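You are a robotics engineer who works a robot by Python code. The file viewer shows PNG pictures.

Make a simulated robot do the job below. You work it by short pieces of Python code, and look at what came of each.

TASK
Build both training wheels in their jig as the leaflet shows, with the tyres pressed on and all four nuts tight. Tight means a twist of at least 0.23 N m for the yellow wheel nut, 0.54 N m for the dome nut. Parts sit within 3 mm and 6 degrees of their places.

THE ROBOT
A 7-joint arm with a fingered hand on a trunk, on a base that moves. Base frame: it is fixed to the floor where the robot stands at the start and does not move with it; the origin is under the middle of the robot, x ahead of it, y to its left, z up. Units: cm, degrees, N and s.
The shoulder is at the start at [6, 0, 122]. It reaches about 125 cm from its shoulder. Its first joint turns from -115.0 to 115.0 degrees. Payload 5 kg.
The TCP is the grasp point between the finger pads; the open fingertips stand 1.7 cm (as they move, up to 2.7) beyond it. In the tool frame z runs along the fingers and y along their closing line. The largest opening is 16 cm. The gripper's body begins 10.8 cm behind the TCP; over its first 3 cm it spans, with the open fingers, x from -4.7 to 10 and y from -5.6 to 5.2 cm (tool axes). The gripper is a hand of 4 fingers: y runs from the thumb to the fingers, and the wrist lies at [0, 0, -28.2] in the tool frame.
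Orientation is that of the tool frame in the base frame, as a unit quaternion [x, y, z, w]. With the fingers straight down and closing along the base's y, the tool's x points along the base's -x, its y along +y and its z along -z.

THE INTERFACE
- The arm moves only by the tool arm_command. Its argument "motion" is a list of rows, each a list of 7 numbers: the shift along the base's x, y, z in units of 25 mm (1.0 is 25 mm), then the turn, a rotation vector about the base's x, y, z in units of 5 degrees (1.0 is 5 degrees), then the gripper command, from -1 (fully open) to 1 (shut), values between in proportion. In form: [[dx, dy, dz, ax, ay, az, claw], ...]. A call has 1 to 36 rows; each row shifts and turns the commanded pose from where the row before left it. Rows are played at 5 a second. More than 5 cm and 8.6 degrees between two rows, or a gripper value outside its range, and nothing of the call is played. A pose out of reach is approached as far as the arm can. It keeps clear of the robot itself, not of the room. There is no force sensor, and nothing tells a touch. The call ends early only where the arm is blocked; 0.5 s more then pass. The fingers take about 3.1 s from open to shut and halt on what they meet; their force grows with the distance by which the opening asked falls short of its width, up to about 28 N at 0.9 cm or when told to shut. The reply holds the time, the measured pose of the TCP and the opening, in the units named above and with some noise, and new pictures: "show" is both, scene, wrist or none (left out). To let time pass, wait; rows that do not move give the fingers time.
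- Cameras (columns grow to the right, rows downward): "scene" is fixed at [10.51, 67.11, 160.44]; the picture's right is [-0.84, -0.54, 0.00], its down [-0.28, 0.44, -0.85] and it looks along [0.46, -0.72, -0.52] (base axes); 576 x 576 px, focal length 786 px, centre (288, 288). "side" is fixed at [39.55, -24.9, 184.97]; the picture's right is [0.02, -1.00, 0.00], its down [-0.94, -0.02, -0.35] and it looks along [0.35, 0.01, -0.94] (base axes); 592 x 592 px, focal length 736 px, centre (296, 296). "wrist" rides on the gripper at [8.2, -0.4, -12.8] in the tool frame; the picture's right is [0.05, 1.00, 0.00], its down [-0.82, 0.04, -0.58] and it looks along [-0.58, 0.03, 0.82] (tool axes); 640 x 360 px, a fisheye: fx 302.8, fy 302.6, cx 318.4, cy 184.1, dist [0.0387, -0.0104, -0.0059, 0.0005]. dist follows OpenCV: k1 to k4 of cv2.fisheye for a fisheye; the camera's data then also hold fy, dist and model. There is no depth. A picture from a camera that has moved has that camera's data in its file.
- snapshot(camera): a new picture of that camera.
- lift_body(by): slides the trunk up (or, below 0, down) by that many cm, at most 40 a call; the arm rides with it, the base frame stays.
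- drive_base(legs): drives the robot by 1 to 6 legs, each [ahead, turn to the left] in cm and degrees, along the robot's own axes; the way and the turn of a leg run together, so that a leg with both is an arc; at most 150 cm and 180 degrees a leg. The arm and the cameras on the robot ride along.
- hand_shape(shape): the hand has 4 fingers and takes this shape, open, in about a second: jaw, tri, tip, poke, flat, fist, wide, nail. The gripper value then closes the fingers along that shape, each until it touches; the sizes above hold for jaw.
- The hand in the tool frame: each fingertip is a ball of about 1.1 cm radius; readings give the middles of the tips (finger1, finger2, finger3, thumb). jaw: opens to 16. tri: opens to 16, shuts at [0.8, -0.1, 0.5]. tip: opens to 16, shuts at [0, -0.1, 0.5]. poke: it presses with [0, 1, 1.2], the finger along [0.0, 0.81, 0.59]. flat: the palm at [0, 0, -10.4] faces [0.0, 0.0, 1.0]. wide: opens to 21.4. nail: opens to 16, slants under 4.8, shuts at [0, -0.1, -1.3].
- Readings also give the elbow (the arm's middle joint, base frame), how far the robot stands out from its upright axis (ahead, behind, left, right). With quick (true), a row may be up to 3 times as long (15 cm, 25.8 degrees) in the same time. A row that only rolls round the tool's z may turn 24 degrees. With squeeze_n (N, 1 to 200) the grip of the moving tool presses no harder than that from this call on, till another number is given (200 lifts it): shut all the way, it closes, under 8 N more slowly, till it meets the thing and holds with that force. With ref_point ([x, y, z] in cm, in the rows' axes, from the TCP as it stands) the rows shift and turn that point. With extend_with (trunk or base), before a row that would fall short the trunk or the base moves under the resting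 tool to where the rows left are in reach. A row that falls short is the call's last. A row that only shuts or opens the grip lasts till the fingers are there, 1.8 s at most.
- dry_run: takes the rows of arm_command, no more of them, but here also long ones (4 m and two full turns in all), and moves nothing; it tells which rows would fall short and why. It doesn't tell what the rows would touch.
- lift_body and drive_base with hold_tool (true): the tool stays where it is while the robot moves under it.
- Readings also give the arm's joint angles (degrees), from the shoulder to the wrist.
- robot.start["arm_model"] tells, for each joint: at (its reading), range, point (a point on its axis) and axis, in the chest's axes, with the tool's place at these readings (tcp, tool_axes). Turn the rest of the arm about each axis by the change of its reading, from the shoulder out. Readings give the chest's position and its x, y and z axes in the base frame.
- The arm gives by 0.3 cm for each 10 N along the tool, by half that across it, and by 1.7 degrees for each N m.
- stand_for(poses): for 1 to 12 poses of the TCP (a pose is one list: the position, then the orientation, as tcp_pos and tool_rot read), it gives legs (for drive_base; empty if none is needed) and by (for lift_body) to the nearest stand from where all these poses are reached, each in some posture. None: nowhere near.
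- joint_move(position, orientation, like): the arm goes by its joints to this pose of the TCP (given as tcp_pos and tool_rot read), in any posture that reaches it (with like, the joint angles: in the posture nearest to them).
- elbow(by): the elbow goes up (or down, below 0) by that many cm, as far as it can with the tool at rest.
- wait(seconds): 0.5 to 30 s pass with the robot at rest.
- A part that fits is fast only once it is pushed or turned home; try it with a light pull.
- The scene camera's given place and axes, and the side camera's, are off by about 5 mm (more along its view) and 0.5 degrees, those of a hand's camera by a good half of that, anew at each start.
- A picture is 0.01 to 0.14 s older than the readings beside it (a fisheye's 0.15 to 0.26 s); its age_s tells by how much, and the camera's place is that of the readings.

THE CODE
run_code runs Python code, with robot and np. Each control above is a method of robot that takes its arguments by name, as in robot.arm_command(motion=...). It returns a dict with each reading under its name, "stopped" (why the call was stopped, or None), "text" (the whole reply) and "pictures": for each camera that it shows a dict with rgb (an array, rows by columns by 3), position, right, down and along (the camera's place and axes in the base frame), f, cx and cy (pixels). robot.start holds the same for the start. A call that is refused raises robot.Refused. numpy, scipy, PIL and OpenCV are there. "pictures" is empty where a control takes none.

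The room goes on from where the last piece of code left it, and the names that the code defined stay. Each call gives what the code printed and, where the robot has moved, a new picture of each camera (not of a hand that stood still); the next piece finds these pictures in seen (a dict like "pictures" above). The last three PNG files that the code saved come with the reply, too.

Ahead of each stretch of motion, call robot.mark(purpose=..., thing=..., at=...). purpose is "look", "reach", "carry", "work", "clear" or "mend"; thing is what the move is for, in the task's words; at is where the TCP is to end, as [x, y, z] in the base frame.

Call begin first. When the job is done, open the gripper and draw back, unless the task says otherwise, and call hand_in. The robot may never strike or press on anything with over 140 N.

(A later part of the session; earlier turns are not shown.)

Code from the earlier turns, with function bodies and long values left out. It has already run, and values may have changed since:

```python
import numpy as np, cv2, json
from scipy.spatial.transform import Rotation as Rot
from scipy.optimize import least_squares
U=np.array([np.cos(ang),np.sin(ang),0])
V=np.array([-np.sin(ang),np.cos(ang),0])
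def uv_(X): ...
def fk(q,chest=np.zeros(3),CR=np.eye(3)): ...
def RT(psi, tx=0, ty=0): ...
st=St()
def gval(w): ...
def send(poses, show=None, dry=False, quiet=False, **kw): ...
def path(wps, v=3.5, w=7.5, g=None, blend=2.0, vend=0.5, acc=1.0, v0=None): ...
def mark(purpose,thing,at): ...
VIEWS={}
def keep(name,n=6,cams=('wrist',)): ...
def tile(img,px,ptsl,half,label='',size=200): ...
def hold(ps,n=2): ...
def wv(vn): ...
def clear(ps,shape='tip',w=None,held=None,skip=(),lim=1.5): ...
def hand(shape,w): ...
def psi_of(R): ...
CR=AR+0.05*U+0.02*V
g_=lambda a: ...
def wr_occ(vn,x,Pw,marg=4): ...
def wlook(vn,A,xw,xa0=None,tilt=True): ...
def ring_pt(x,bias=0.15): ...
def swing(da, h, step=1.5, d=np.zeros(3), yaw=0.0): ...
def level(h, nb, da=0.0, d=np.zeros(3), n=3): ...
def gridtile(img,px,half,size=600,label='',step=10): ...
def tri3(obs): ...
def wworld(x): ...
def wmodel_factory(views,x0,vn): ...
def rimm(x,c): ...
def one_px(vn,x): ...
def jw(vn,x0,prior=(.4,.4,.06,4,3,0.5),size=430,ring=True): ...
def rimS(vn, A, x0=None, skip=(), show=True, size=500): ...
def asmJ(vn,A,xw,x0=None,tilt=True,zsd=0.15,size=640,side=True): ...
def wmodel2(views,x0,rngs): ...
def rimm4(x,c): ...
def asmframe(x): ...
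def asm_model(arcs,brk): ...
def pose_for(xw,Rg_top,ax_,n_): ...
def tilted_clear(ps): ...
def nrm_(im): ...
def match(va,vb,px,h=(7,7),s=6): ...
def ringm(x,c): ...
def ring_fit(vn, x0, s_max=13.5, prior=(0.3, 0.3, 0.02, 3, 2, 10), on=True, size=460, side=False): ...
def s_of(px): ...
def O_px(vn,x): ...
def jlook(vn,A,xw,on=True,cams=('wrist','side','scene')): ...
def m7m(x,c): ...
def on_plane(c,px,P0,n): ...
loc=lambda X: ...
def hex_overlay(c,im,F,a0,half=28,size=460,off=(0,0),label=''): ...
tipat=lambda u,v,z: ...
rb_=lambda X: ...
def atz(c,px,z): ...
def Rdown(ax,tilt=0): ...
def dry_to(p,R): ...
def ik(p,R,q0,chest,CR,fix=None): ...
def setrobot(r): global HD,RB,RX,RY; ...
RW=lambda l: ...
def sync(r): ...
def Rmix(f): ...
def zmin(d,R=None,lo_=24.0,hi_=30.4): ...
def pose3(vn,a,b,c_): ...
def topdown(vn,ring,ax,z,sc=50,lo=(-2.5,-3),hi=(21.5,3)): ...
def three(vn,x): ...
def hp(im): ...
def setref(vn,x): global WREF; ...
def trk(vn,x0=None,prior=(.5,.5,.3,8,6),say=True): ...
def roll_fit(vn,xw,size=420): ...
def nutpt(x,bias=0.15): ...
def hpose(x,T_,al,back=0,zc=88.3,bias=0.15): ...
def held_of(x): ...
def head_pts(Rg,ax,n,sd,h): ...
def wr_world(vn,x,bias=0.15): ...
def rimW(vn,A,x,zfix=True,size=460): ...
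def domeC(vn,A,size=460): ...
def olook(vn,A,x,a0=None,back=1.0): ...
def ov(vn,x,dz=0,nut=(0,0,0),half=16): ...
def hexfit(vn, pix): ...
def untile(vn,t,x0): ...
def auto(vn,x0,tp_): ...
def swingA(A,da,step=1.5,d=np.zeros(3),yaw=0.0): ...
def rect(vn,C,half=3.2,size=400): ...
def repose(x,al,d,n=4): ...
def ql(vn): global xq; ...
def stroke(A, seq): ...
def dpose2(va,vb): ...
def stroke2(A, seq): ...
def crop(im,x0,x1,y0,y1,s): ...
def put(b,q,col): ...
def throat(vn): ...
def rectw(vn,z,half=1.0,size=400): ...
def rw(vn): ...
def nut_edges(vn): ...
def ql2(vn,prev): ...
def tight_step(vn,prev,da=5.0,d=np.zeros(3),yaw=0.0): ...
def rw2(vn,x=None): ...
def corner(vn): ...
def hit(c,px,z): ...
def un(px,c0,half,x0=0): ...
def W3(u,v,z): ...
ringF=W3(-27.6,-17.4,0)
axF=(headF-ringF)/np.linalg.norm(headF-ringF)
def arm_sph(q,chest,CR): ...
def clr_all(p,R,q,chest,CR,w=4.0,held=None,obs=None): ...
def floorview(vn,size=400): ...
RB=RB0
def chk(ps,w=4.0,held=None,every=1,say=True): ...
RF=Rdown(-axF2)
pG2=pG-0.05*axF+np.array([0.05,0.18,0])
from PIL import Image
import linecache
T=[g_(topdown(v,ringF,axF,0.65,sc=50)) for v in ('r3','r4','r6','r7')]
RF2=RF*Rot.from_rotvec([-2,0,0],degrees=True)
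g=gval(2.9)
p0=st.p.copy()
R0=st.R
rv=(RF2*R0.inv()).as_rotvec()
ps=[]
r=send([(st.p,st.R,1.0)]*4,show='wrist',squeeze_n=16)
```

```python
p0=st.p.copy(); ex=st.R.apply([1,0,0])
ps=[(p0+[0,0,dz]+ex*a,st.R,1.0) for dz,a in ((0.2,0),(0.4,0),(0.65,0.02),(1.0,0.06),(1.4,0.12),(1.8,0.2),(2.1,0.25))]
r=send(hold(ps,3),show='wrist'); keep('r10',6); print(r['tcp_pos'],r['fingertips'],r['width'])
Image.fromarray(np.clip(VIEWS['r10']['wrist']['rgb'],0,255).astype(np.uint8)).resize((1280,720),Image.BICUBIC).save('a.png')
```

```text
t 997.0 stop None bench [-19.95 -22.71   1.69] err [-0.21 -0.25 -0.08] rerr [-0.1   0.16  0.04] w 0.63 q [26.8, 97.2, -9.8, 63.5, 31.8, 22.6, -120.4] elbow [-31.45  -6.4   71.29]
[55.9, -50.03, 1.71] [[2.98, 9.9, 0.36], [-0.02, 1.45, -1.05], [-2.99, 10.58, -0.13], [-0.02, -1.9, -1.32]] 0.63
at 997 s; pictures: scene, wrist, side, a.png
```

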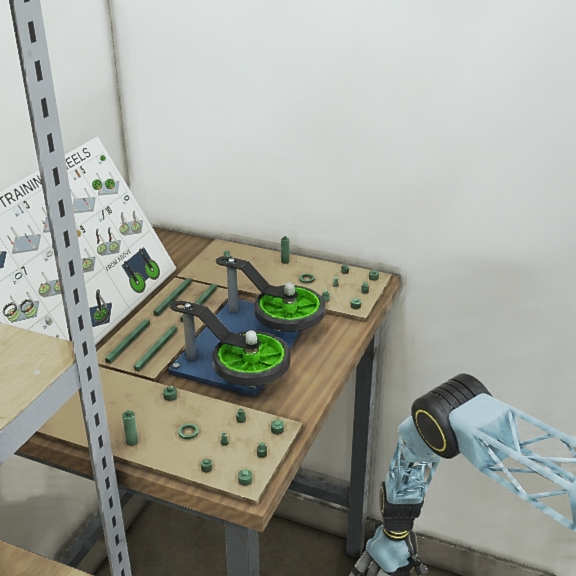

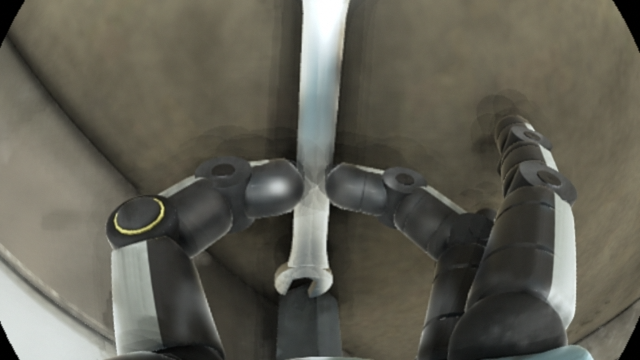

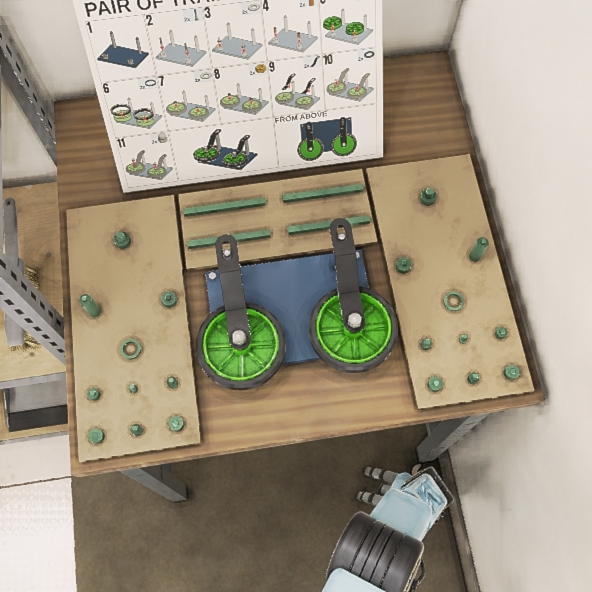

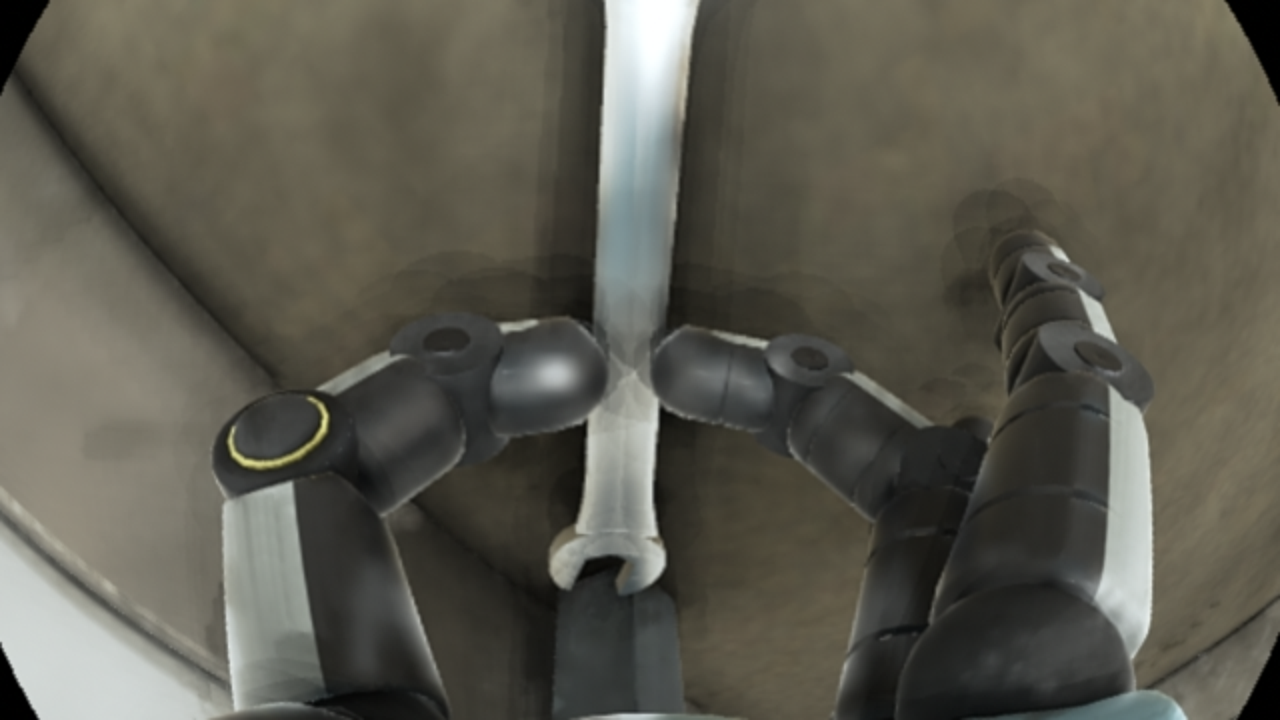

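```python
print(st.last['text'][-900:])
am=robot.start['arm_model']
print([j['range'] for j in am['joints']] if isinstance(am,dict) and 'joints' in am else am)
def heldB(tilt=0,z0=-0.35):
    # wrench in tool frame, ring at +x
    o=[]
    for s,r in [(9.75,1.4)]+[(x,0.85) for x in np.linspace(8,-6,11)]+[(-8.65,1.95)]:
        o.append([s*np.cos(np.radians(tilt)),-0.2,z0-s*np.sin(np.radians(tilt)),r])
    return np.array(o)
HB=heldB(3)
print(uv_(np.array([-8.03,-12.7,0])), RB)
ex=st.R.apply([1,0,0])
ps=path([(st.p+ex*2+[0,0,3],st.R),(W3(-26,-16,16),RT(-33)),(W3(-30,-6,38),RT(-10)),(W3(-30,-3,48),RT(10))],v=3.0,w=5,acc=0.6)
print(len(ps)); chk(ps,0.6,HB); print(send(ps,dry=True)[:300])
```

```text
t: 997.0
tcp_pos: [55.9, -50.03, 1.71]
tool_rot: [0.221, 0.975, 0.017, 0.002]
width: 0.63
shape: nail
fingertips: [[2.98, 9.9, 0.36], [-0.02, 1.45, -1.05], [-2.99, 10.58, -0.13], [-0.02, -1.9, -1.32]]
joint angles: [26.8, 97.2, -9.8, 63.5, 31.8, 22.6, -120.4]
elbow: [41.49, -35.92, 71.29]
joints allow a turn about the tool's z of: [310.0, 0.0]
trunk travel left (down, up): [-17.3, 81.7]
robot x, y, heading: [-8.03, -12.7, -0.7]
stands out: [72.8, 31.0, 35.0, 45.3]
chest position: [-7.87, -12.64, 81.81]
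chest axes: [[0.9999, -0.011, -0.0002], [0.011, 0.9999, 0.0001], [0.0002, -0.0001, 1.0]]
{'at': [72.9, 26.8, 29.25, 111.3, -17.7, 46.28, -123.89], 'range': [[-112.0, 112.0], [-18.0, 155.0], [-147.0, 147.0], [2.0, 147.0], [-164.0, 164.0], [-115.0, 115.0], [-172.0, 172.0]], 'point': [[6.0, 0.01, -9.99], [6.0, 0.02, 0.01], [7.98, -6.44, 13.38], [15.62, -24.09, 42.87], [26.1, -32.71, 35.66], [44.91, -45.34, 14.01], [44.91, -45.34, 7.01]], 'axis': [[0.0, -0.0001, -1.0], [0.9558, 0.294, 0.0], [0.1325, -0.4309, 0.8926], [0.7057, 0.6734, 0.2203], [0.6003, -0.4031, -0.6907], [0.5579, 0.8299, 0.0005], [0.0007, 0.0001, -1.0]], 'slides': [False, False, False, False, False, False, False], 'tcp': [44.92, -45.34, -14.16], 'tool_axes': [[-1.0, 0.0005, -0.0007], [0.0005, 1.0, 0.0001], [0.0007, 0.0001, -1.0]]}
[-76.35  24.83   0.  ] [ -8.03 -12.7    0.  ]
23
[((0.4, 0), ('legR', 'held')), ((3.7, 0), ('skirt', 'held')), ((4.0, 0), ('wall', 'wristj')), ((5.3, 4), ('top', 'elbow')), ((6.4, 6), ('stuff', 'elbow')), ((7.1, 7), ('top', 'fore')), ((8.9, 20), ('top', 'wristj'))] q end [  15.   36.  -10.  130.   22.   15. -154.] err 0.00
every row is in reach
fingertips at the last pose, as now bent (base frame): [[36.2, -24.2, 47.6], [41.9, -31.2, 48.9], [41.6, -21.5, 48.0], [43.0, -34.3, 49.3]]
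at 997 s; pictures: scene, wrist, side
```

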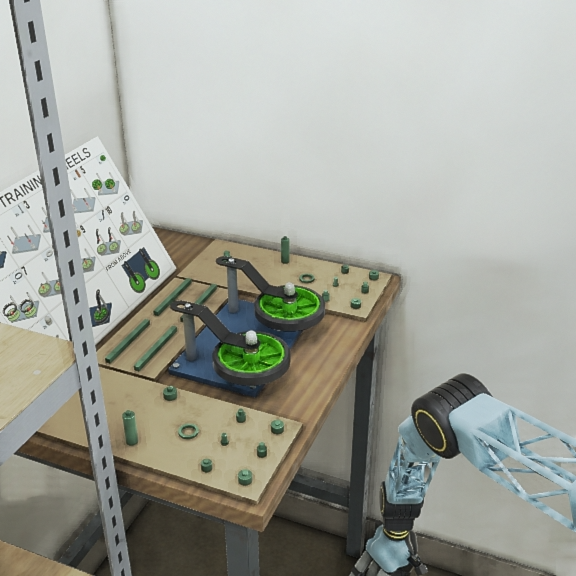

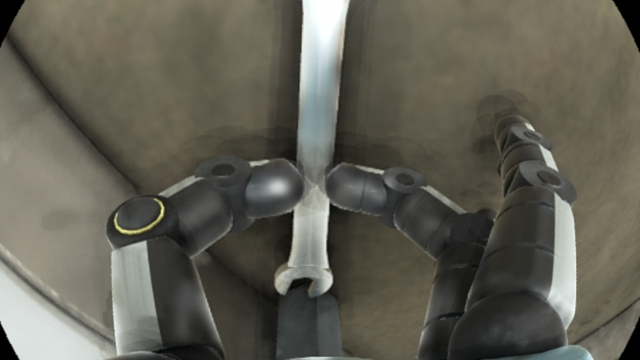

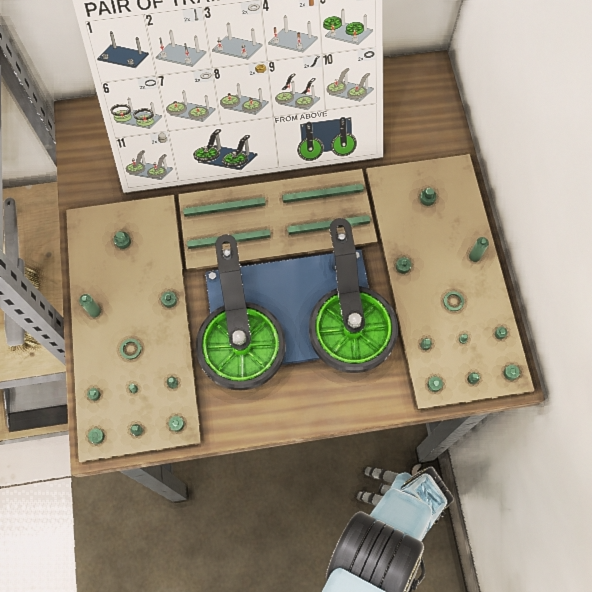

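```python
for k in ['g2','p2','q1','q30','r1b','r3']:
    r=VIEWS[k]['r']; print(k,'psi %.0f'%psi_of(VIEWS[k]['R']),r['joint angles'],r["joints allow a turn about the tool's z of"],r['robot x, y, heading'],r['chest position'])
print(U,V,np.degrees(np.arctan2(U[1],U[0])))
CR=np.array(st.last['chest axes']).T
for dx in (0,23):
  ch=np.array(st.last['chest position'])+[dx,0,40]
  for j3 in (-10,10,30,50):
    for psi,uv in ((48,(-11.8,4.6,80.5)),(89,(-10.5,0,80.5))):
        q0=np.array([15,36,j3,110,0,30,-170.])
        q,e=ik(W3(*uv),RT(psi),q0,ch,CR,fix=(2,j3)); print(dx,j3,psi,np.round(q),'%.2f'%e)
```

```text
g2 psi 89 [-4.7, 48.4, -23.6, 135.4, 94.1, 17.4, 64.1] [180.0, -240.0] [15.01, -12.83, -1.1] [14.88, -12.97, 121.97]
p2 psi 89 [17.6, 44.5, 0.0, 135.4, 33.5, 0.0, 119.5] [180.0, -360.0] [14.53, -13.09, -0.6] [14.79, -12.96, 121.72]
q1 psi -196 [15.8, 34.3, -6.9, 135.9, -7.7, 8.9, 81.4] [170.0, -320.0] [14.53, -13.09, -0.6] [14.79, -12.97, 121.76]
q30 psi -240 [-1.8, 37.3, -16.3, 129.0, 13.2, 19.6, 114.3] [110.0, -360.0] [14.53, -13.09, -0.6] [14.77, -12.95, 121.68]
Traceback (most recent call last):
  File "code546", line 2, in <module>
    r=VIEWS[k]['r']; print(k,'psi %.0f'%psi_of(VIEWS[k]['R']),r['joint angles'],r["joints allow a turn about the tool's z of"],r['robot x, y, heading'],r['chest position'])
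                                                                                ~^^^^^^^^^^^^^^^^^^^^^^^^^^^^^^^^^^^^^^^^^^^^^
KeyError: "joints allow a turn about the tool's z of"
at 997 s; pictures: none, as the robot has not moved
```

```python
for k in ['r1b','r3']:
    r=VIEWS[k]['r']; print(k,'psi %.0f'%psi_of(VIEWS[k]['R']),r['joint angles'],r['robot x, y, heading'],r['chest position'])
print(U,V,np.degrees(np.arctan2(U[1],U[0])))
CR=np.array(st.last['chest axes']).T
for dx in (0,23):
  ch=np.array(st.last['chest position'])+[dx,0,40]
  for j3 in (-30,-10,10,30):
    for psi,uv in ((48,(-11.8,4.6,80.5)),(89,(-10.5,0,80.5))):
        q0=np.array([15,36,j3,110,0,30,-170.])
        q,e=ik(W3(*uv),RT(psi),q0,ch,CR,fix=(2,j3)); print(dx,j3,psi,np.round(q),'%.2f'%e)
```

```text
r1b psi -214 [8.8, 33.7, -9.5, 132.7, 0.9, 14.6, 96.2] [-8.07, -12.7, -0.7] [-7.73, -12.71, 121.75]
r3 psi -35 [25.0, 97.6, -11.7, 63.0, 31.6, 22.5, -117.8] [-8.03, -12.7, -0.7] [-7.87, -12.64, 81.79]
[0.99 0.17 0.  ] [-0.17  0.99  0.  ] 9.7
0 -30 48 [ -11.   53.  -21.  107.   26.   27. -172.] 2.50
0 -30 89 [  -2.   51.  -10.  111.  -19.   13. -172.] 6.01
0 -10 48 [   0.   51.   -9.  109.   19.   22. -172.] 0.16
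0 -10 89 [   9.   51.    1.  109.  -25.   18. -172.] 3.55
0 10 48 [  16.   51.   10.  109.  -21.   22. -138.] 0.00
0 10 89 [  21.   53.   13.  106.  -32.   24. -172.] 1.10
0 30 48 [  31.   56.   30.  109.  -54.   31. -112.] 0.00
0 30 89 [  34.   57.   30.  104.  -51.   33. -161.] 0.00
23 -30 48 [  -6.   44.  -14.  137.   20.    5. -172.] 3.84
23 -30 89 [ -10.   50.  -30.  136.  -87.  -22. -114.] 0.00
23 -10 48 [  3.  44. -10. 140. -61.  -8. -98.] 0.00
23 -10 89 [   9.   45.  -10.  136.  -89.   -7. -116.] 0.00
23 10 48 [  22.   44.   10.  140. -119.    8.  -45.] 0.01
23 10 89 [  27.   45.   10.  136.  -91.    7. -119.] 0.00
23 30 48 [  41.   49.   30.  140. -103.   23.  -66.] 0.00
23 30 89 [  46.   50.   30.  136.  -93.   22. -121.] 0.00
at 997 s; pictures: none, as the robot has not moved
```

```python
def dryseq(wps,off=np.zeros(3),p=None,R=None):
    rows=[];p=st.p;R=st.R
    for (p1,R1) in wps:
        p1=np.array(p1)
        rows.append([float(x) for x in list((p1-p)/2.5)+list((R1*R.inv()).as_rotvec(degrees=True)/5)+[st.g]]); p,R=p1,R1
    try: return robot.dry_run(motion=rows)['text'].split('\nfingertips')[0]
    except Exception as e: return 'REF '+str(e)
def seq(dx,cw):
    off=np.array([dx,0,40.]); w=[(W3(-26,-16,16),RT(-33))]
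    if cw: w+=[(W3(-30,-6,38),RT(-120)),(W3(-30,-3,48),RT(-220))]
    else: w+=[(W3(-30,-6,38),RT(-10)),(W3(-30,-3,48),RT(10))]
    T=[(W3(-20,-3,83),RT(48)),(W3(-11.8,4.6,80.5),RT(48)),(W3(-18.3,-2.65,80.6),RT(48,0,-35)),(W3(-20,-8,92),RT(60,0,-35)),(W3(-12,-8,103),RT(89,0,0)),(W3(-11.5,-5,102),RT(92,0,45)),(W3(-11.8,10.5,81.5),RT(92,0,45))]
    return w+[(p-off,R) for p,R in T]
for dx in (0,10,23):
    for cw in (0,1):
        print(dx,cw,dryseq(seq(dx,cw))[:420]); print()
```

```text
0 0 would fall short: row 6, 7, 8, 9 (row 6: the arm would meet the robot's body; short by 6.7 cm and 24.0 degrees; another posture of the arm reaches the last pose; with extend_with the robot looks for a place from which the rows are in reach)

0 1 would fall short: row 9, 10 (row 9: the arm would meet the robot's body; short by 2.5 cm and 35.0 degrees; another posture of the arm reaches the last pose; with extend_with the robot looks for a place from which the rows are in reach)

10 0 would fall short: row 6, 7, 8, 9 (row 6: the arm would meet the robot's body; short by 7.7 cm and 28.0 degrees; another posture of the arm reaches the last pose; with extend_with the robot looks for a place from which the rows are in reach)

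10 1 would fall short: row 9, 10 (row 9: the arm would meet the robot's body; short by 2.9 cm and 42.0 degrees; another posture of the arm reaches the last pose; with extend_with the robot looks for a place from which the rows are in reach)

23 0 would fall short: row 4, 6, 9, 10 (row 4: the arm would meet the robot's body; short by 4.5 cm and 13.0 degrees; another posture of the arm reaches the last pose; with extend_with the robot looks for a place from which the rows are in reach)

23 1 would fall short: row 8, 9, 10 (row 8: the arm would meet the robot's body; short by 0.4 cm and 1.0 degrees; another posture of the arm reaches the last pose; with extend_with the robot looks for a place from which the rows are in reach)
at 997 s; pictures: scene, wrist, side
```

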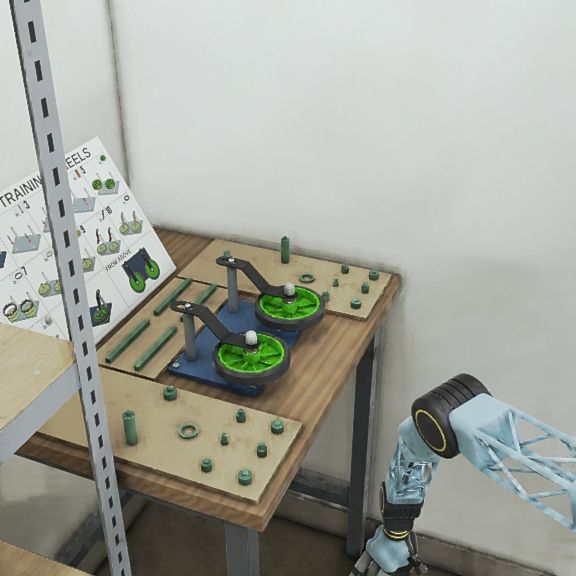

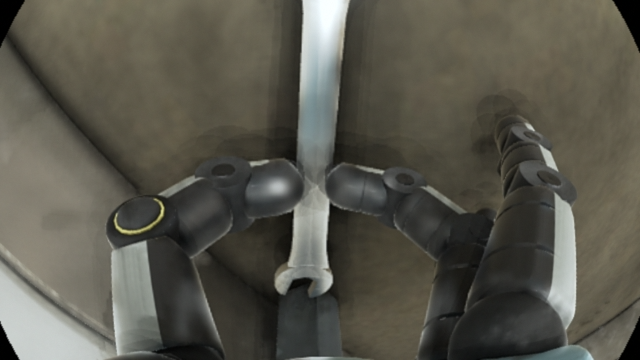

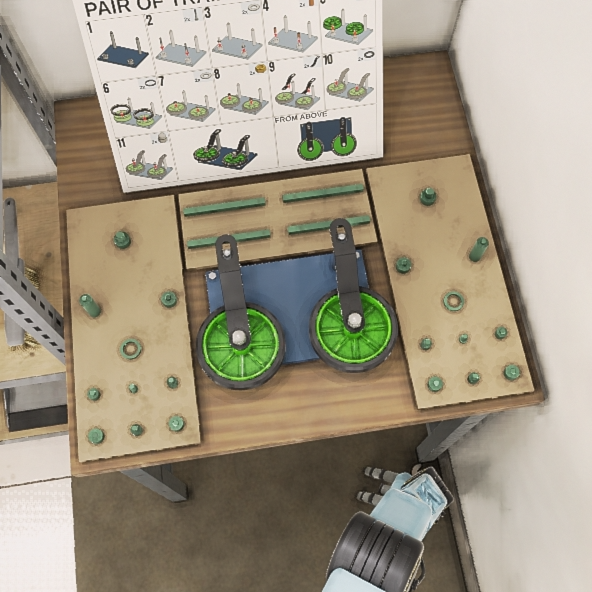

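```python
def ik_free(p,R,q0,chest,CR,j3):
    def f(q):
        P_,A,pts=fk(q,chest,CR); return np.concatenate([P_-p,(Rot.from_matrix(A)*R.inv()).as_rotvec(degrees=True)*0.5,(q-q0)*1e-3,[(q[2]-j3)*0.3]])
    s=least_squares(f,q0); return s.x,np.abs(s.fun[:6]).max()
def track(T,ch,j3,q0,n=6):
    out=[]; q=q0.copy(); prev=None
    for p,R in T:
        if prev is None: q,e=ik_free(p,R,q,ch,CR,j3)
        else:
            for f in np.linspace(0,1,n+1)[1:]:
                q,e=ik_free(prev[0]+(p-prev[0])*f,Rot.from_rotvec((R*prev[1].inv()).as_rotvec()*f)*prev[1],q,ch,CR,j3)
        prev=(p,R); out.append(q.copy())
    return np.array(out)
T=[(W3(-11.8,4.6,80.5),RT(48)),(W3(-18.3,-2.65,80.6),RT(48,0,-35)),(W3(-20,-8,92),RT(60,0,-35)),(W3(-12,-8,103),RT(89,0,0)),(W3(-11.5,-5,102),RT(92,0,45)),(W3(-11.8,10.5,81.5),RT(92,0,45))]
np.set_printoptions(suppress=True,linewidth=200)
for dx,dz in ((0,40),(0,25),(15,40)):
    ch=np.array(st.last['chest position'])+[dx,0,dz]
    for j3 in (-30,-10,30,50):
        Q=track(T,ch,j3,np.array([10,50,j3,110,-j3,25,-160.]))
        print(dx,dz,j3,'q4',np.round(Q[:,3]),'q5',np.round(Q[:,4]),'q6',np.round(Q[:,5]),'q7',np.round(Q[:,6]))
```

```text
0 40 -30 q4 [109. 115. 109. 102. 115. 111.] q5 [ 54.  90.  66.  24. -54. -42.] q6 [31. 60. 64. 47. 33. 27.] q7 [-200. -255. -248. -227. -143. -128.]
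0 40 -10 q4 [109. 115. 109. 102. 115. 111.] q5 [ 21.  79.  54.   8. -67. -66.] q6 [22. 44. 53. 45. 42. 40.] q7 [-174. -253. -241. -214. -134. -111.]
0 40 30 q4 [109. 115. 109. 102. 115. 111.] q5 [-54.  31.  18. -24. -83. -91.] q6 [31. 18. 39. 47. 63. 71.] q7 [-112. -219. -213. -188. -127. -103.]
0 40 50 q4 [109. 115. 109. 102. 115. 111.] q5 [ -75.  -41.  -13.  -41.  -91. -103.] q6 [47. 20. 38. 54. 77. 91.] q7 [-100. -155. -187. -175. -126. -105.]
0 25 -30 q4 [111. 119. 109.  96. 112. 116.] q5 [ 31.  74.  53.  15. -47. -43.] q6 [38. 58. 69. 61. 45. 36.] q7 [-183. -241. -235. -220. -158. -136.]
0 25 -10 q4 [111. 119. 109.  96. 112. 116.] q5 [ 11.  64.  44.   5. -56. -59.] q6 [34. 47. 62. 60. 51. 46.] q7 [-165. -236. -228. -212. -152. -124.]
0 25 30 q4 [111. 119. 109.  96. 112. 116.] q5 [-31.  33.  23. -15. -69. -78.] q6 [38. 29. 52. 61. 64. 69.] q7 [-130. -212. -210. -195. -144. -114.]
0 25 50 q4 [111. 119. 109.  96. 112. 116.] q5 [-51.  -3.   5. -27. -76. -87.] q6 [47. 25. 49. 65. 73. 84.] q7 [-115. -180. -194. -186. -141. -112.]
15 40 -30 q4 [130. 131. 126. 123. 136. 130.] q5 [ 81.  92.  63.  20. -75. -60.] q6 [23. 60. 60. 37. 31. 19.] q7 [-232. -275. -263. -232. -119. -100.]
15 40 -10 q4 [130. 131. 126. 123. 136. 130.] q5 [ 54.  85.  53.   7. -81. -79.] q6 [ 9. 43. 49. 35. 40. 36.] q7 [-211. -274. -255. -219. -115.  -86.]
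15 40 30 q4 [130. 131. 126. 123. 136. 130.] q5 [-81.  42.  19. -20. -88. -95.] q6 [23. 12. 34. 37. 58. 71.] q7 [ -86. -242. -225. -194. -113.  -84.]
15 40 50 q4 [130. 131. 126. 123. 136. 130.] q5 [ -91.  -63.  -13.  -36.  -92. -104.] q6 [43. 18. 33. 42. 71. 95.] q7 [ -83. -144. -195. -180. -113.  -88.]
at 997 s; pictures: none, as the robot has not moved
```

```python
def seq(dx,dz,a,psiH=48):
    off=np.array([dx,0,dz*1.]); w=[(W3(-26,-16,16),RT(-33)),(W3(-30,-6,38),RT(-10)),(W3(-30,-3,48),RT(10))]
    T=[(W3(-20,-3,83),RT(48)),(W3(-11.8,4.6,80.5),RT(48)),(W3(-18.3,-2.65,80.6),RT(48,0,a)),(W3(-22,-7,90),RT(48,0,a)),(W3(-20,-8,103),RT(psiH,0,10)),(W3(-15,-6,103),RT(70,0,45)),(W3(-11.5,-5,102),RT(92,0,50)),(W3(-11.8,10.5,81.5),RT(92,0,45))]
    return w+[(p-off,R) for p,R in T]
for dx,dz in ((0,40),(10,40),(0,30)):
    for a in (0,-15):
        print(dx,dz,a,dryseq(seq(dx,dz,a))[:200]); print()
```

```text
0 40 0 every row is in reach

0 40 -15 would fall short: row 6, 7, 8 (row 6: the arm would meet the robot's body; short by 3.7 cm and 6.0 degrees; another posture of the arm reaches the last pose; with extend_with the robot looks for a pla

10 40 0 would fall short: row 7 (row 7: the arm would meet the robot's body; short by 0.9 cm and 0.0 degrees; another posture of the arm reaches the last pose; with extend_with the robot looks for a place fro

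10 40 -15 would fall short: row 6, 7, 8 (row 6: the arm would meet the robot's body; short by 4.9 cm and 8.0 degrees; another posture of the arm reaches the last pose; with extend_with the robot looks for a pla

0 30 0 every row is in reach

0 30 -15 would fall short: row 6, 7, 8 (row 6: the arm would meet the robot's body; short by 3.5 cm and 5.0 degrees; another posture of the arm reaches the last pose; with extend_with the robot looks for a pla
at 997 s; pictures: scene, wrist, side
```

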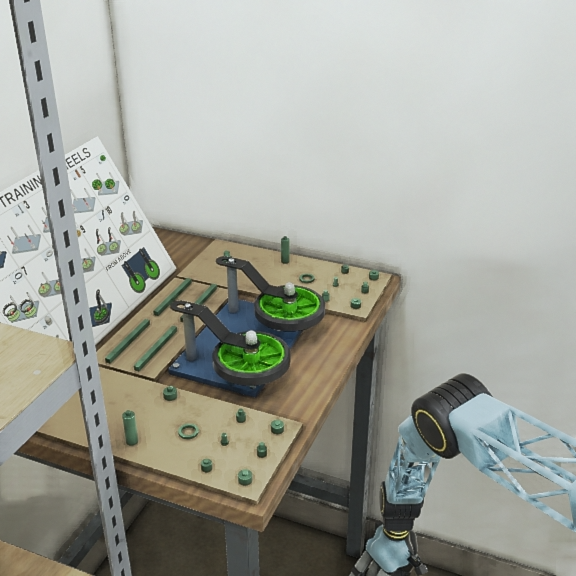

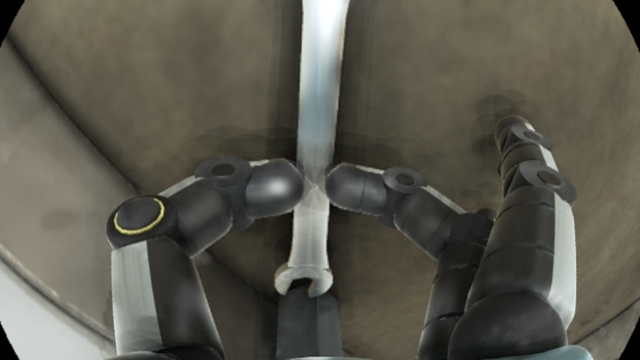

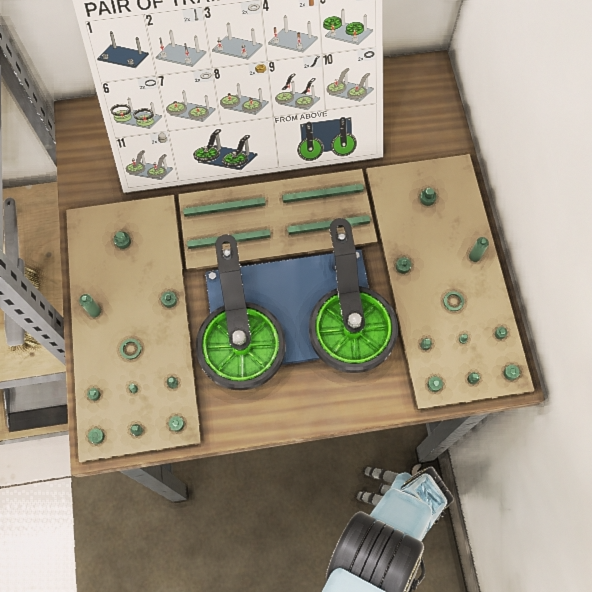

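```python
ex=st.R.apply([1,0,0])
mark('mend','wrench',W3(-26,-16,14))
ps=path([(st.p+ex*1.5+[0,0,2.5],st.R),(W3(-26,-16,14),RT(-33))],v=2.5,w=5,acc=0.4)
chk(ps,0.6,HB); t=send(ps,dry=True); print(t[:60]); assert t.startswith('every')
r=send(hold(ps,2),show='wrist',squeeze_n=200); keep('r11',6); print(r['fingertips'],r['width'])
Image.fromarray(np.hstack([np.clip(VIEWS[v]['wrist']['rgb'],0,255).astype(np.uint8)[:,240:400] for v in ('r9','r10','r11')])).resize((1200,900),Image.BICUBIC).save('a.png')
```

```text
[((0.3, 0), ('legR', 'held')), ((3.6, 0), ('skirt', 'held')), ((3.9, 0), ('wall', 'wristj')), ((5.1, 6), ('top', 'elbow')), ((6.2, 9), ('stuff', 'elbow')), ((8.9, 7), ('apron', 'elbow')), ((9.6, 9), ('apron', 'fore'))] q end [  23.   79.  -10.   95.   57.   11. -149.] err 0.00
every row is in reach
fingertips at the last pose, as now be
t 999.9 stop None bench [-26.17 -16.11  13.92] err [-0.15 -0.13 -0.08] rerr [ 0.19 -0.09  0.09] w 0.56 q [28.1, 78.9, -4.5, 94.3, 33.7, 8.2, -129.8] elbow [-31.34  -7.14  87.01]
[[2.99, 9.46, 0.41], [-0.02, 1.45, -1.05], [-2.96, 9.48, 0.37], [-0.02, -1.9, -1.32]] 0.56
at 1000 s; pictures: scene, wrist, side, a.png
```

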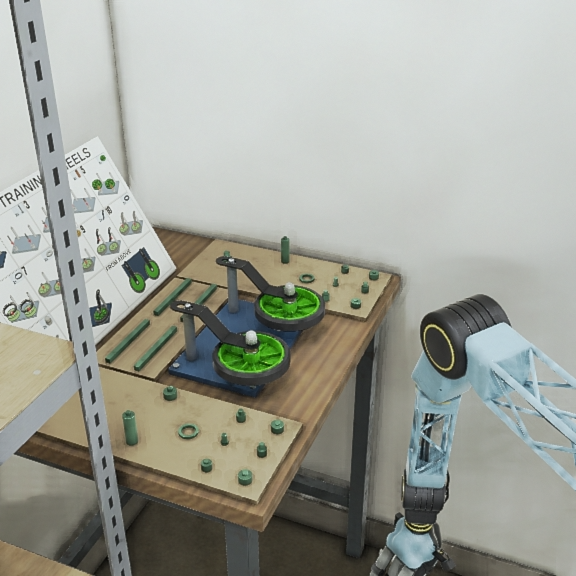

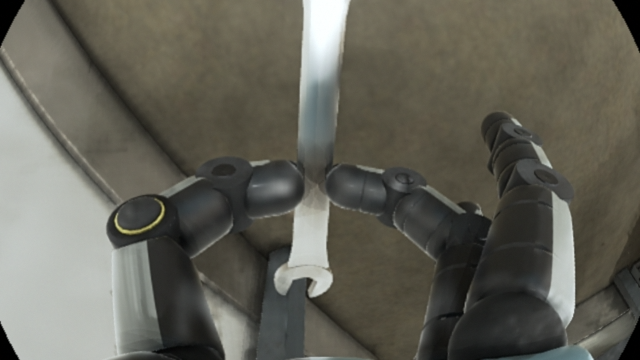

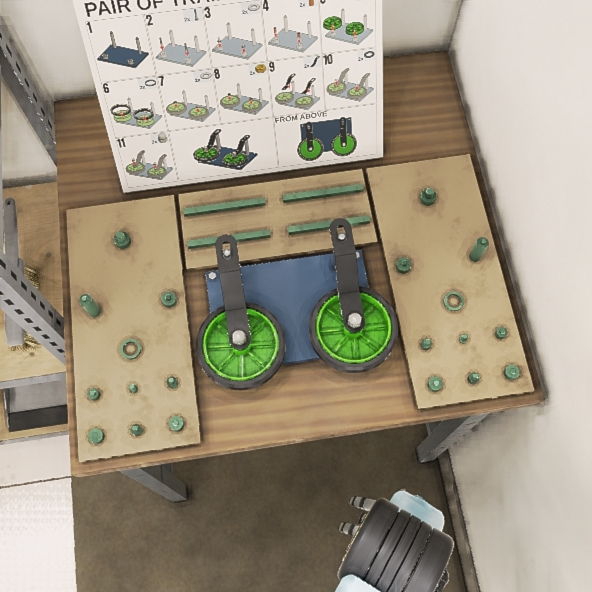

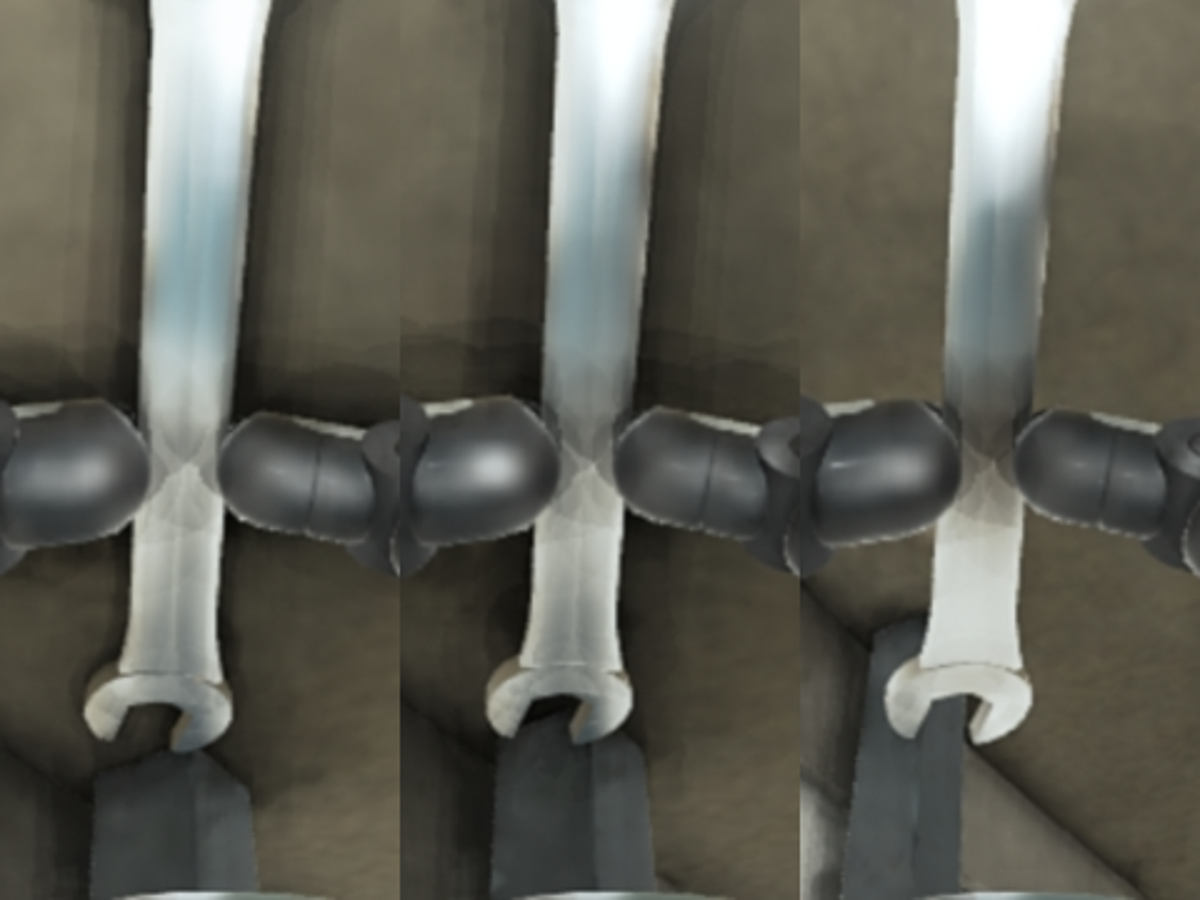

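```python
mark('mend','wrench',st.p+[0,0,40])
p0=st.p.copy(); R0=st.R
r=robot.lift_body(by=40); print(r['text'][:600]); sync(r)
keep('r12',4); print(uv_(st.p),uv_(p0),psi_of(st.R),(st.R*R0.inv()).as_rotvec(degrees=True))
Image.fromarray(np.hstack([np.clip(VIEWS[v]['wrist']['rgb'],0,255).astype(np.uint8)[:,240:400] for v in ('r11','r12')])).resize((800,900),Image.BICUBIC).save('a.png')
```

```text
t: 1005.1
tcp_pos: [48.57, -44.53, 53.74]
tool_rot: [0.201, 0.98, 0.002, 0.0]
width: 0.56
shape: nail
fingertips: [[2.99, 9.46, 0.41], [-0.02, 1.45, -1.05], [-2.96, 9.48, 0.37], [-0.07, -1.9, -1.37]]
joint angles: [27.2, 79.2, -5.5, 94.1, 39.0, 8.9, -134.3]
elbow: [42.3, -36.34, 126.82]
trunk travel left (down, up): [-57.3, 41.7]
robot x, y, heading: [-8.03, -12.7, -0.7]
stands out: [64.6, 31.0, 35.0, 40.0]
chest position: [-7.81, -12.63, 121.85]
chest axes: [[0.9999, -0.011, -0.0002], [0.011, 0.9999, 0.0001], [0.0002, -0.0001, 1.0]]
[-25.92 -16.08  53.74] [-26. -16.  14.] -32.88156380465883 [ 0.22 -0.05  0.12]
at 1005 s; pictures: scene, wrist, side, a.png
```

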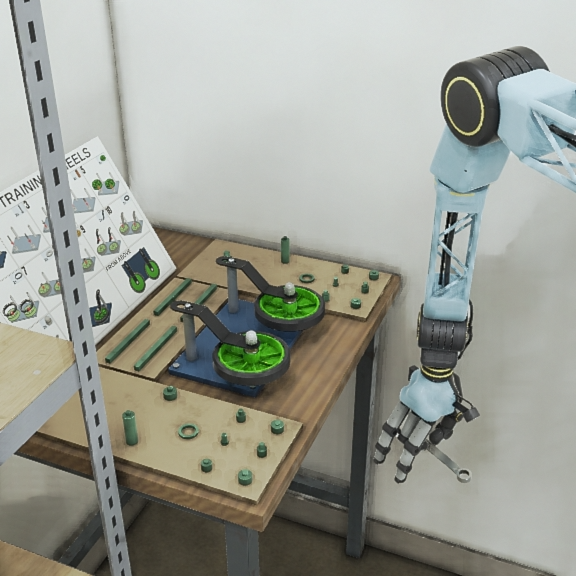

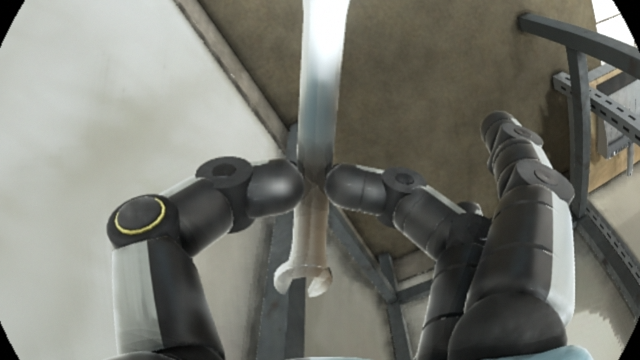

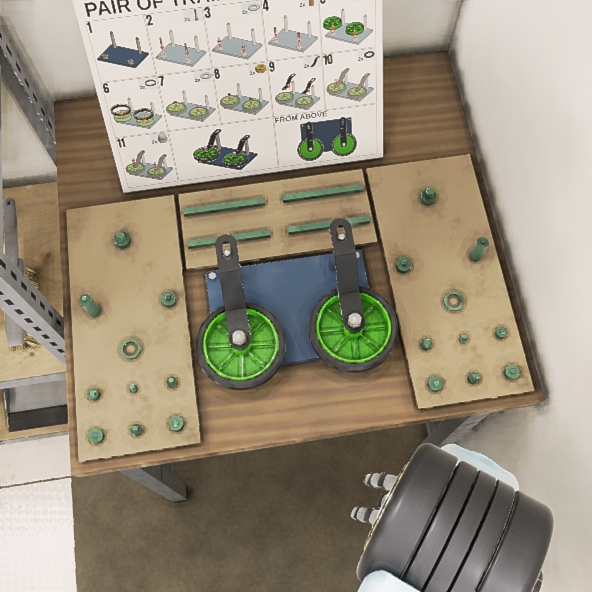

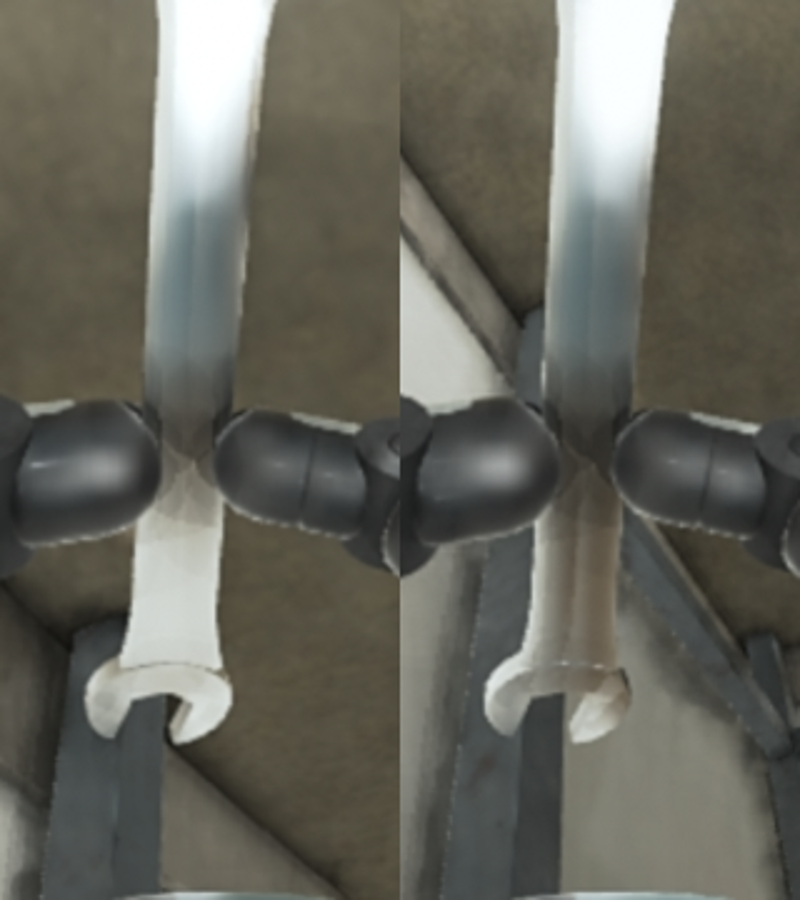

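```python
HB=heldB(2,-0.4)
def clr1(p,R,shape,w,held=None,skip=()):
    sp,sR=st.p,st.R; st.p,st.R=p,R
    try: return clear([(p,R,1.0)],shape,w,held,skip,lim=2.5)
    finally: st.p,st.R=sp,sR
for psi in (44,48,52):
    for u in (-12.2,-11.8):
        for v in (3.5,4.6,5.5):
            p=W3(u,v,80.5); R=RT(psi); ring=uv_(p+R.apply([9.75,0,0]))
            print(psi,u,v,'ring',np.round(ring[:2],1),[(c[1],c[0][0],c[0][1]) for c in clr1(p,R,'nail',2.8,HB,('table',))[:4]])
nm,S=hand('tip',3.8)
for n_,s in zip(nm,S):
    if n_ in('thumb','f2'): print(n_,np.round(s,2))
```

```text
44 -12.2 3.5 ring [-19.2  -3.3] [('jig', 0.39, 'held'), ('asmL', 0.75, 'held'), ('asmR', 1.43, 'thumb'), ('scNL', 1.75, 'held')]
44 -12.2 4.6 ring [-19.2  -2.2] [('jig', 0.39, 'held'), ('asmL', 0.75, 'held'), ('scNL', 1.42, 'held'), ('sockL', 2.15, 'held')]
44 -12.2 5.5 ring [-19.2  -1.3] [('jig', 0.39, 'held'), ('asmL', 0.75, 'held'), ('scNL', 1.37, 'held')]
44 -11.8 3.5 ring [-18.8  -3.3] [('jig', -0.01, 'held'), ('asmL', 0.75, 'held'), ('asmR', 1.15, 'thumb'), ('scNL', 1.39, 'held')]
44 -11.8 4.6 ring [-18.8  -2.2] [('jig', -0.01, 'held'), ('asmL', 0.75, 'held'), ('scNL', 1.03, 'held'), ('sockL', 1.79, 'held')]
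44 -11.8 5.5 ring [-18.8  -1.3] [('jig', -0.01, 'held'), ('asmL', 0.75, 'held'), ('scNL', 0.97, 'held'), ('sockL', 2.22, 'held')]
48 -12.2 3.5 ring [-18.7  -3.7] [('asmL', 0.75, 'held'), ('jig', 0.82, 'held'), ('asmR', 1.44, 'thumb'), ('scNL', 1.99, 'held')]
48 -12.2 4.6 ring [-18.7  -2.6] [('asmL', 0.76, 'held'), ('jig', 0.82, 'held'), ('scNL', 1.79, 'held'), ('asmR', 2.25, 'thumb')]
48 -12.2 5.5 ring [-18.7  -1.7] [('asmL', 0.82, 'held'), ('jig', 0.82, 'held'), ('scNL', 1.84, 'held')]
48 -11.8 3.5 ring [-18.3  -3.7] [('jig', 0.42, 'held'), ('asmL', 0.75, 'held'), ('asmR', 1.16, 'thumb'), ('scNL', 1.61, 'held')]
48 -11.8 4.6 ring [-18.3  -2.6] [('jig', 0.42, 'held'), ('asmL', 0.75, 'held'), ('scNL', 1.39, 'held'), ('asmR', 2.0, 'thumb')]
48 -11.8 5.5 ring [-18.3  -1.7] [('jig', 0.42, 'held'), ('asmL', 0.77, 'held'), ('scNL', 1.44, 'held')]
52 -12.2 3.5 ring [-18.2  -4.2] [('asmL', 0.78, 'held'), ('jig', 1.27, 'held'), ('asmR', 1.5, 'thumb'), ('scNL', 2.33, 'held')]
52 -12.2 4.6 ring [-18.2  -3.1] [('asmL', 0.86, 'held'), ('jig', 1.27, 'held'), ('scNL', 2.24, 'held'), ('asmR', 2.34, 'thumb')]
52 -12.2 5.5 ring [-18.2  -2.2] [('asmL', 1.02, 'held'), ('jig', 1.27, 'held'), ('trayL', 2.24, 'held'), ('scNL', 2.36, 'held')]
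52 -11.8 3.5 ring [-17.8  -4.2] [('asmL', 0.75, 'held'), ('jig', 0.87, 'held'), ('asmR', 1.24, 'thumb'), ('scNL', 1.94, 'held')]
52 -11.8 4.6 ring [-17.8  -3.1] [('asmL', 0.79, 'held'), ('jig', 0.87, 'held'), ('scNL', 1.84, 'held'), ('asmR', 2.11, 'thumb')]
52 -11.8 5.5 ring [-17.8  -2.2] [('jig', 0.87, 'held'), ('asmL', 0.9, 'held'), ('scNL', 1.97, 'held'), ('trayL', 2.24, 'held')]
thumb [  0.   -3.2 -10.8   1.5]
thumb [  0.    -3.51 -10.22   1.51]
thumb [ 0.   -3.81 -9.64  1.52]
thumb [ 0.   -4.12 -9.06  1.53]
thumb [ 0.   -4.42 -8.48  1.54]
thumb [ 0.   -4.72 -7.9   1.55]
thumb [ 0.   -5.03 -7.32  1.56]
thumb [ 0.   -5.34 -6.74  1.57]
thumb [ 0.   -5.64 -6.16  1.58]
thumb [ 0.   -5.94 -5.58  1.59]
thumb [ 0.   -6.25 -5.    1.6 ]
thumb [ 0.   -6.25 -5.    1.6 ]
thumb [ 0.   -5.93 -4.47  1.56]
thumb [ 0.   -5.61 -3.94  1.53]
thumb [ 0.   -5.29 -3.41  1.49]
thumb [ 0.   -4.96 -2.89  1.46]
thumb [ 0.   -4.64 -2.36  1.42]
thumb [ 0.   -4.32 -1.83  1.39]
thumb [ 0.   -4.   -1.3   1.35]
thumb [ 0.   -4.   -1.3   1.35]
thumb [ 0.   -3.73 -0.72  1.32]
thumb [ 0.   -3.47 -0.13  1.28]
thumb [ 0.   -3.2   0.45  1.25]
f2 [  0.    3.5 -10.8   1.4]
f2 [  0.     3.74 -10.22   1.39]
f2 [ 0.    3.99 -9.64  1.38]
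f2 [ 0.    4.24 -9.06  1.37]
f2 [ 0.    4.48 -8.48  1.36]
f2 [ 0.    4.72 -7.9   1.35]
f2 [ 0.    4.97 -7.32  1.34]
f2 [ 0.    5.22 -6.74  1.33]
f2 [ 0.    5.46 -6.16  1.32]
f2 [ 0.    5.7  -5.58  1.31]
f2 [ 0.    5.95 -5.    1.3 ]
f2 [ 0.    5.95 -5.    1.3 ]
f2 [ 0.    5.67 -4.38  1.28]
f2 [ 0.    5.39 -3.77  1.27]
f2 [ 0.    5.11 -3.15  1.25]
f2 [ 0.    4.83 -2.53  1.23]
f2 [ 0.    4.55 -1.92  1.22]
f2 [ 0.    4.27 -1.3   1.2 ]
f2 [ 0.    4.27 -1.3   1.2 ]
f2 [ 0.    3.83 -0.67  1.17]
f2 [ 0.    3.39 -0.03  1.13]
f2 [0.   2.95 0.6  1.1 ]
at 1005 s; pictures: none, as the robot has not moved
```

```python
RP=RT(50,0,-2); PP=W3(-12.0,4.8,80.3); axP=RP.apply([1,0,0])*[1,1,0]; axP/=np.linalg.norm(axP)
mark('mend','wrench',PP)
ps=path([(W3(-29.5,-12,64),RT(-15)),(W3(-28,-7,81.5),RT(25)),(W3(-21,-2.5,82.4),RT(48,0,-2)),(PP+axP*2.0+[0,0,1.2],RP)],v=3.0,w=6,acc=0.5,blend=2.5)
print(len(ps)); chk(ps,0.6,HB); print(clear(ps,'nail',0.6,HB,(),lim=3)[:6])
t=send(ps,dry=True); print(t[:200])
```

```text
24
[((-5.7, 22), ('stuff', 'thumb')), ((-4.1, 19), ('stuff', 'held')), ((-0.3, 22), ('top', 'held')), ((2.9, 23), ('apron', 'held')), ((5.2, 0), ('top', 'wristj')), ((6.6, 0), ('stuff', 'wristj')), ((8.0, 4), ('top', 'palm'))] q end [   6.   49.   -4.  111.   13.   20. -172.] err 0.31
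[((-0.19, 'held', 23), 'asmL'), ((0.42, 'held', 23), 'table'), ((2.16, 'held', 23), 'jig'), ((2.82, 'thumb', 22), 'asmR')]
every row is in reach
fingertips at the last pose, as now bent (base frame): [[48.0, -21.2, 81.0], [56.5, -22.8, 82.6], [51.0, -16.0, 81.2], [59.3, -24.4, 82.9]]
at 1005 s; pictures: scene, wrist, side
```

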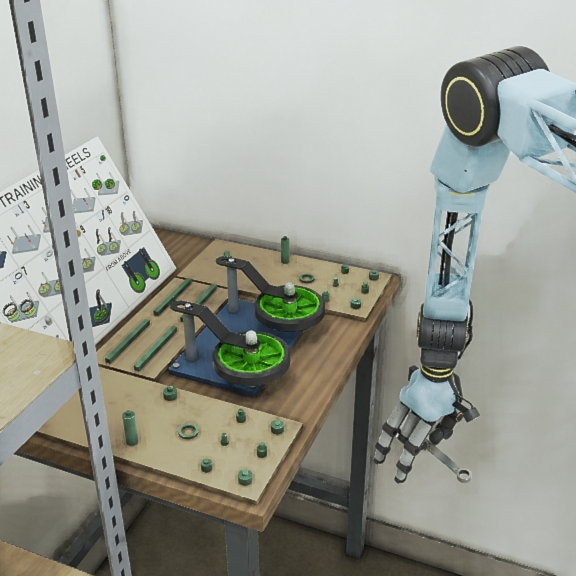

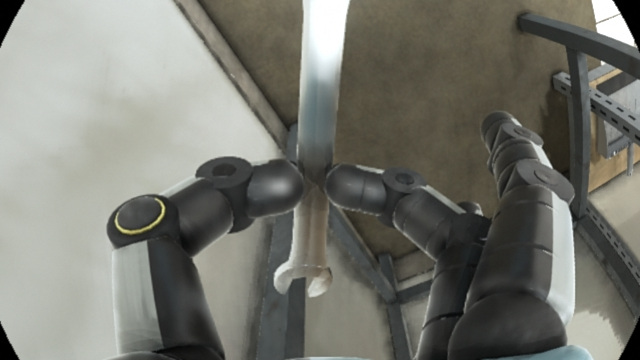

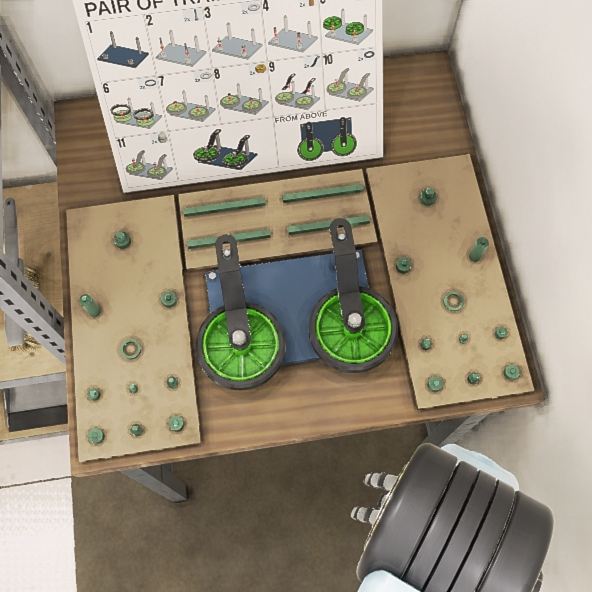

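```python
r=send(hold(ps,2),show='wrist'); keep('r13',6,('wrist','side','scene')); print(r['fingertips'],r['width'],r["joints allow a turn about the tool's z of"])
Image.fromarray(np.clip(VIEWS['r13']['wrist']['rgb'],0,255).astype(np.uint8)).resize((1280,720),Image.BICUBIC).save('a.png')
```

```text
t 1010.4 stop None bench [-13.35   3.25  81.69] err [-0.06 -0.02  0.19] rerr [ 0.24 -0.51 -0.45] w 0.49 q [18.7, 49.1, 10.0, 111.5, -16.5, 19.4, -146.5] elbow [-34.33   4.49 151.42]
[[2.99, 9.46, 0.41], [-0.09, 1.27, -1.0], [-2.96, 9.48, 0.37], [-0.07, -1.9, -1.37]] 0.49 [360.0, -70.0]
at 1010 s; pictures: scene, wrist, side, a.png
```

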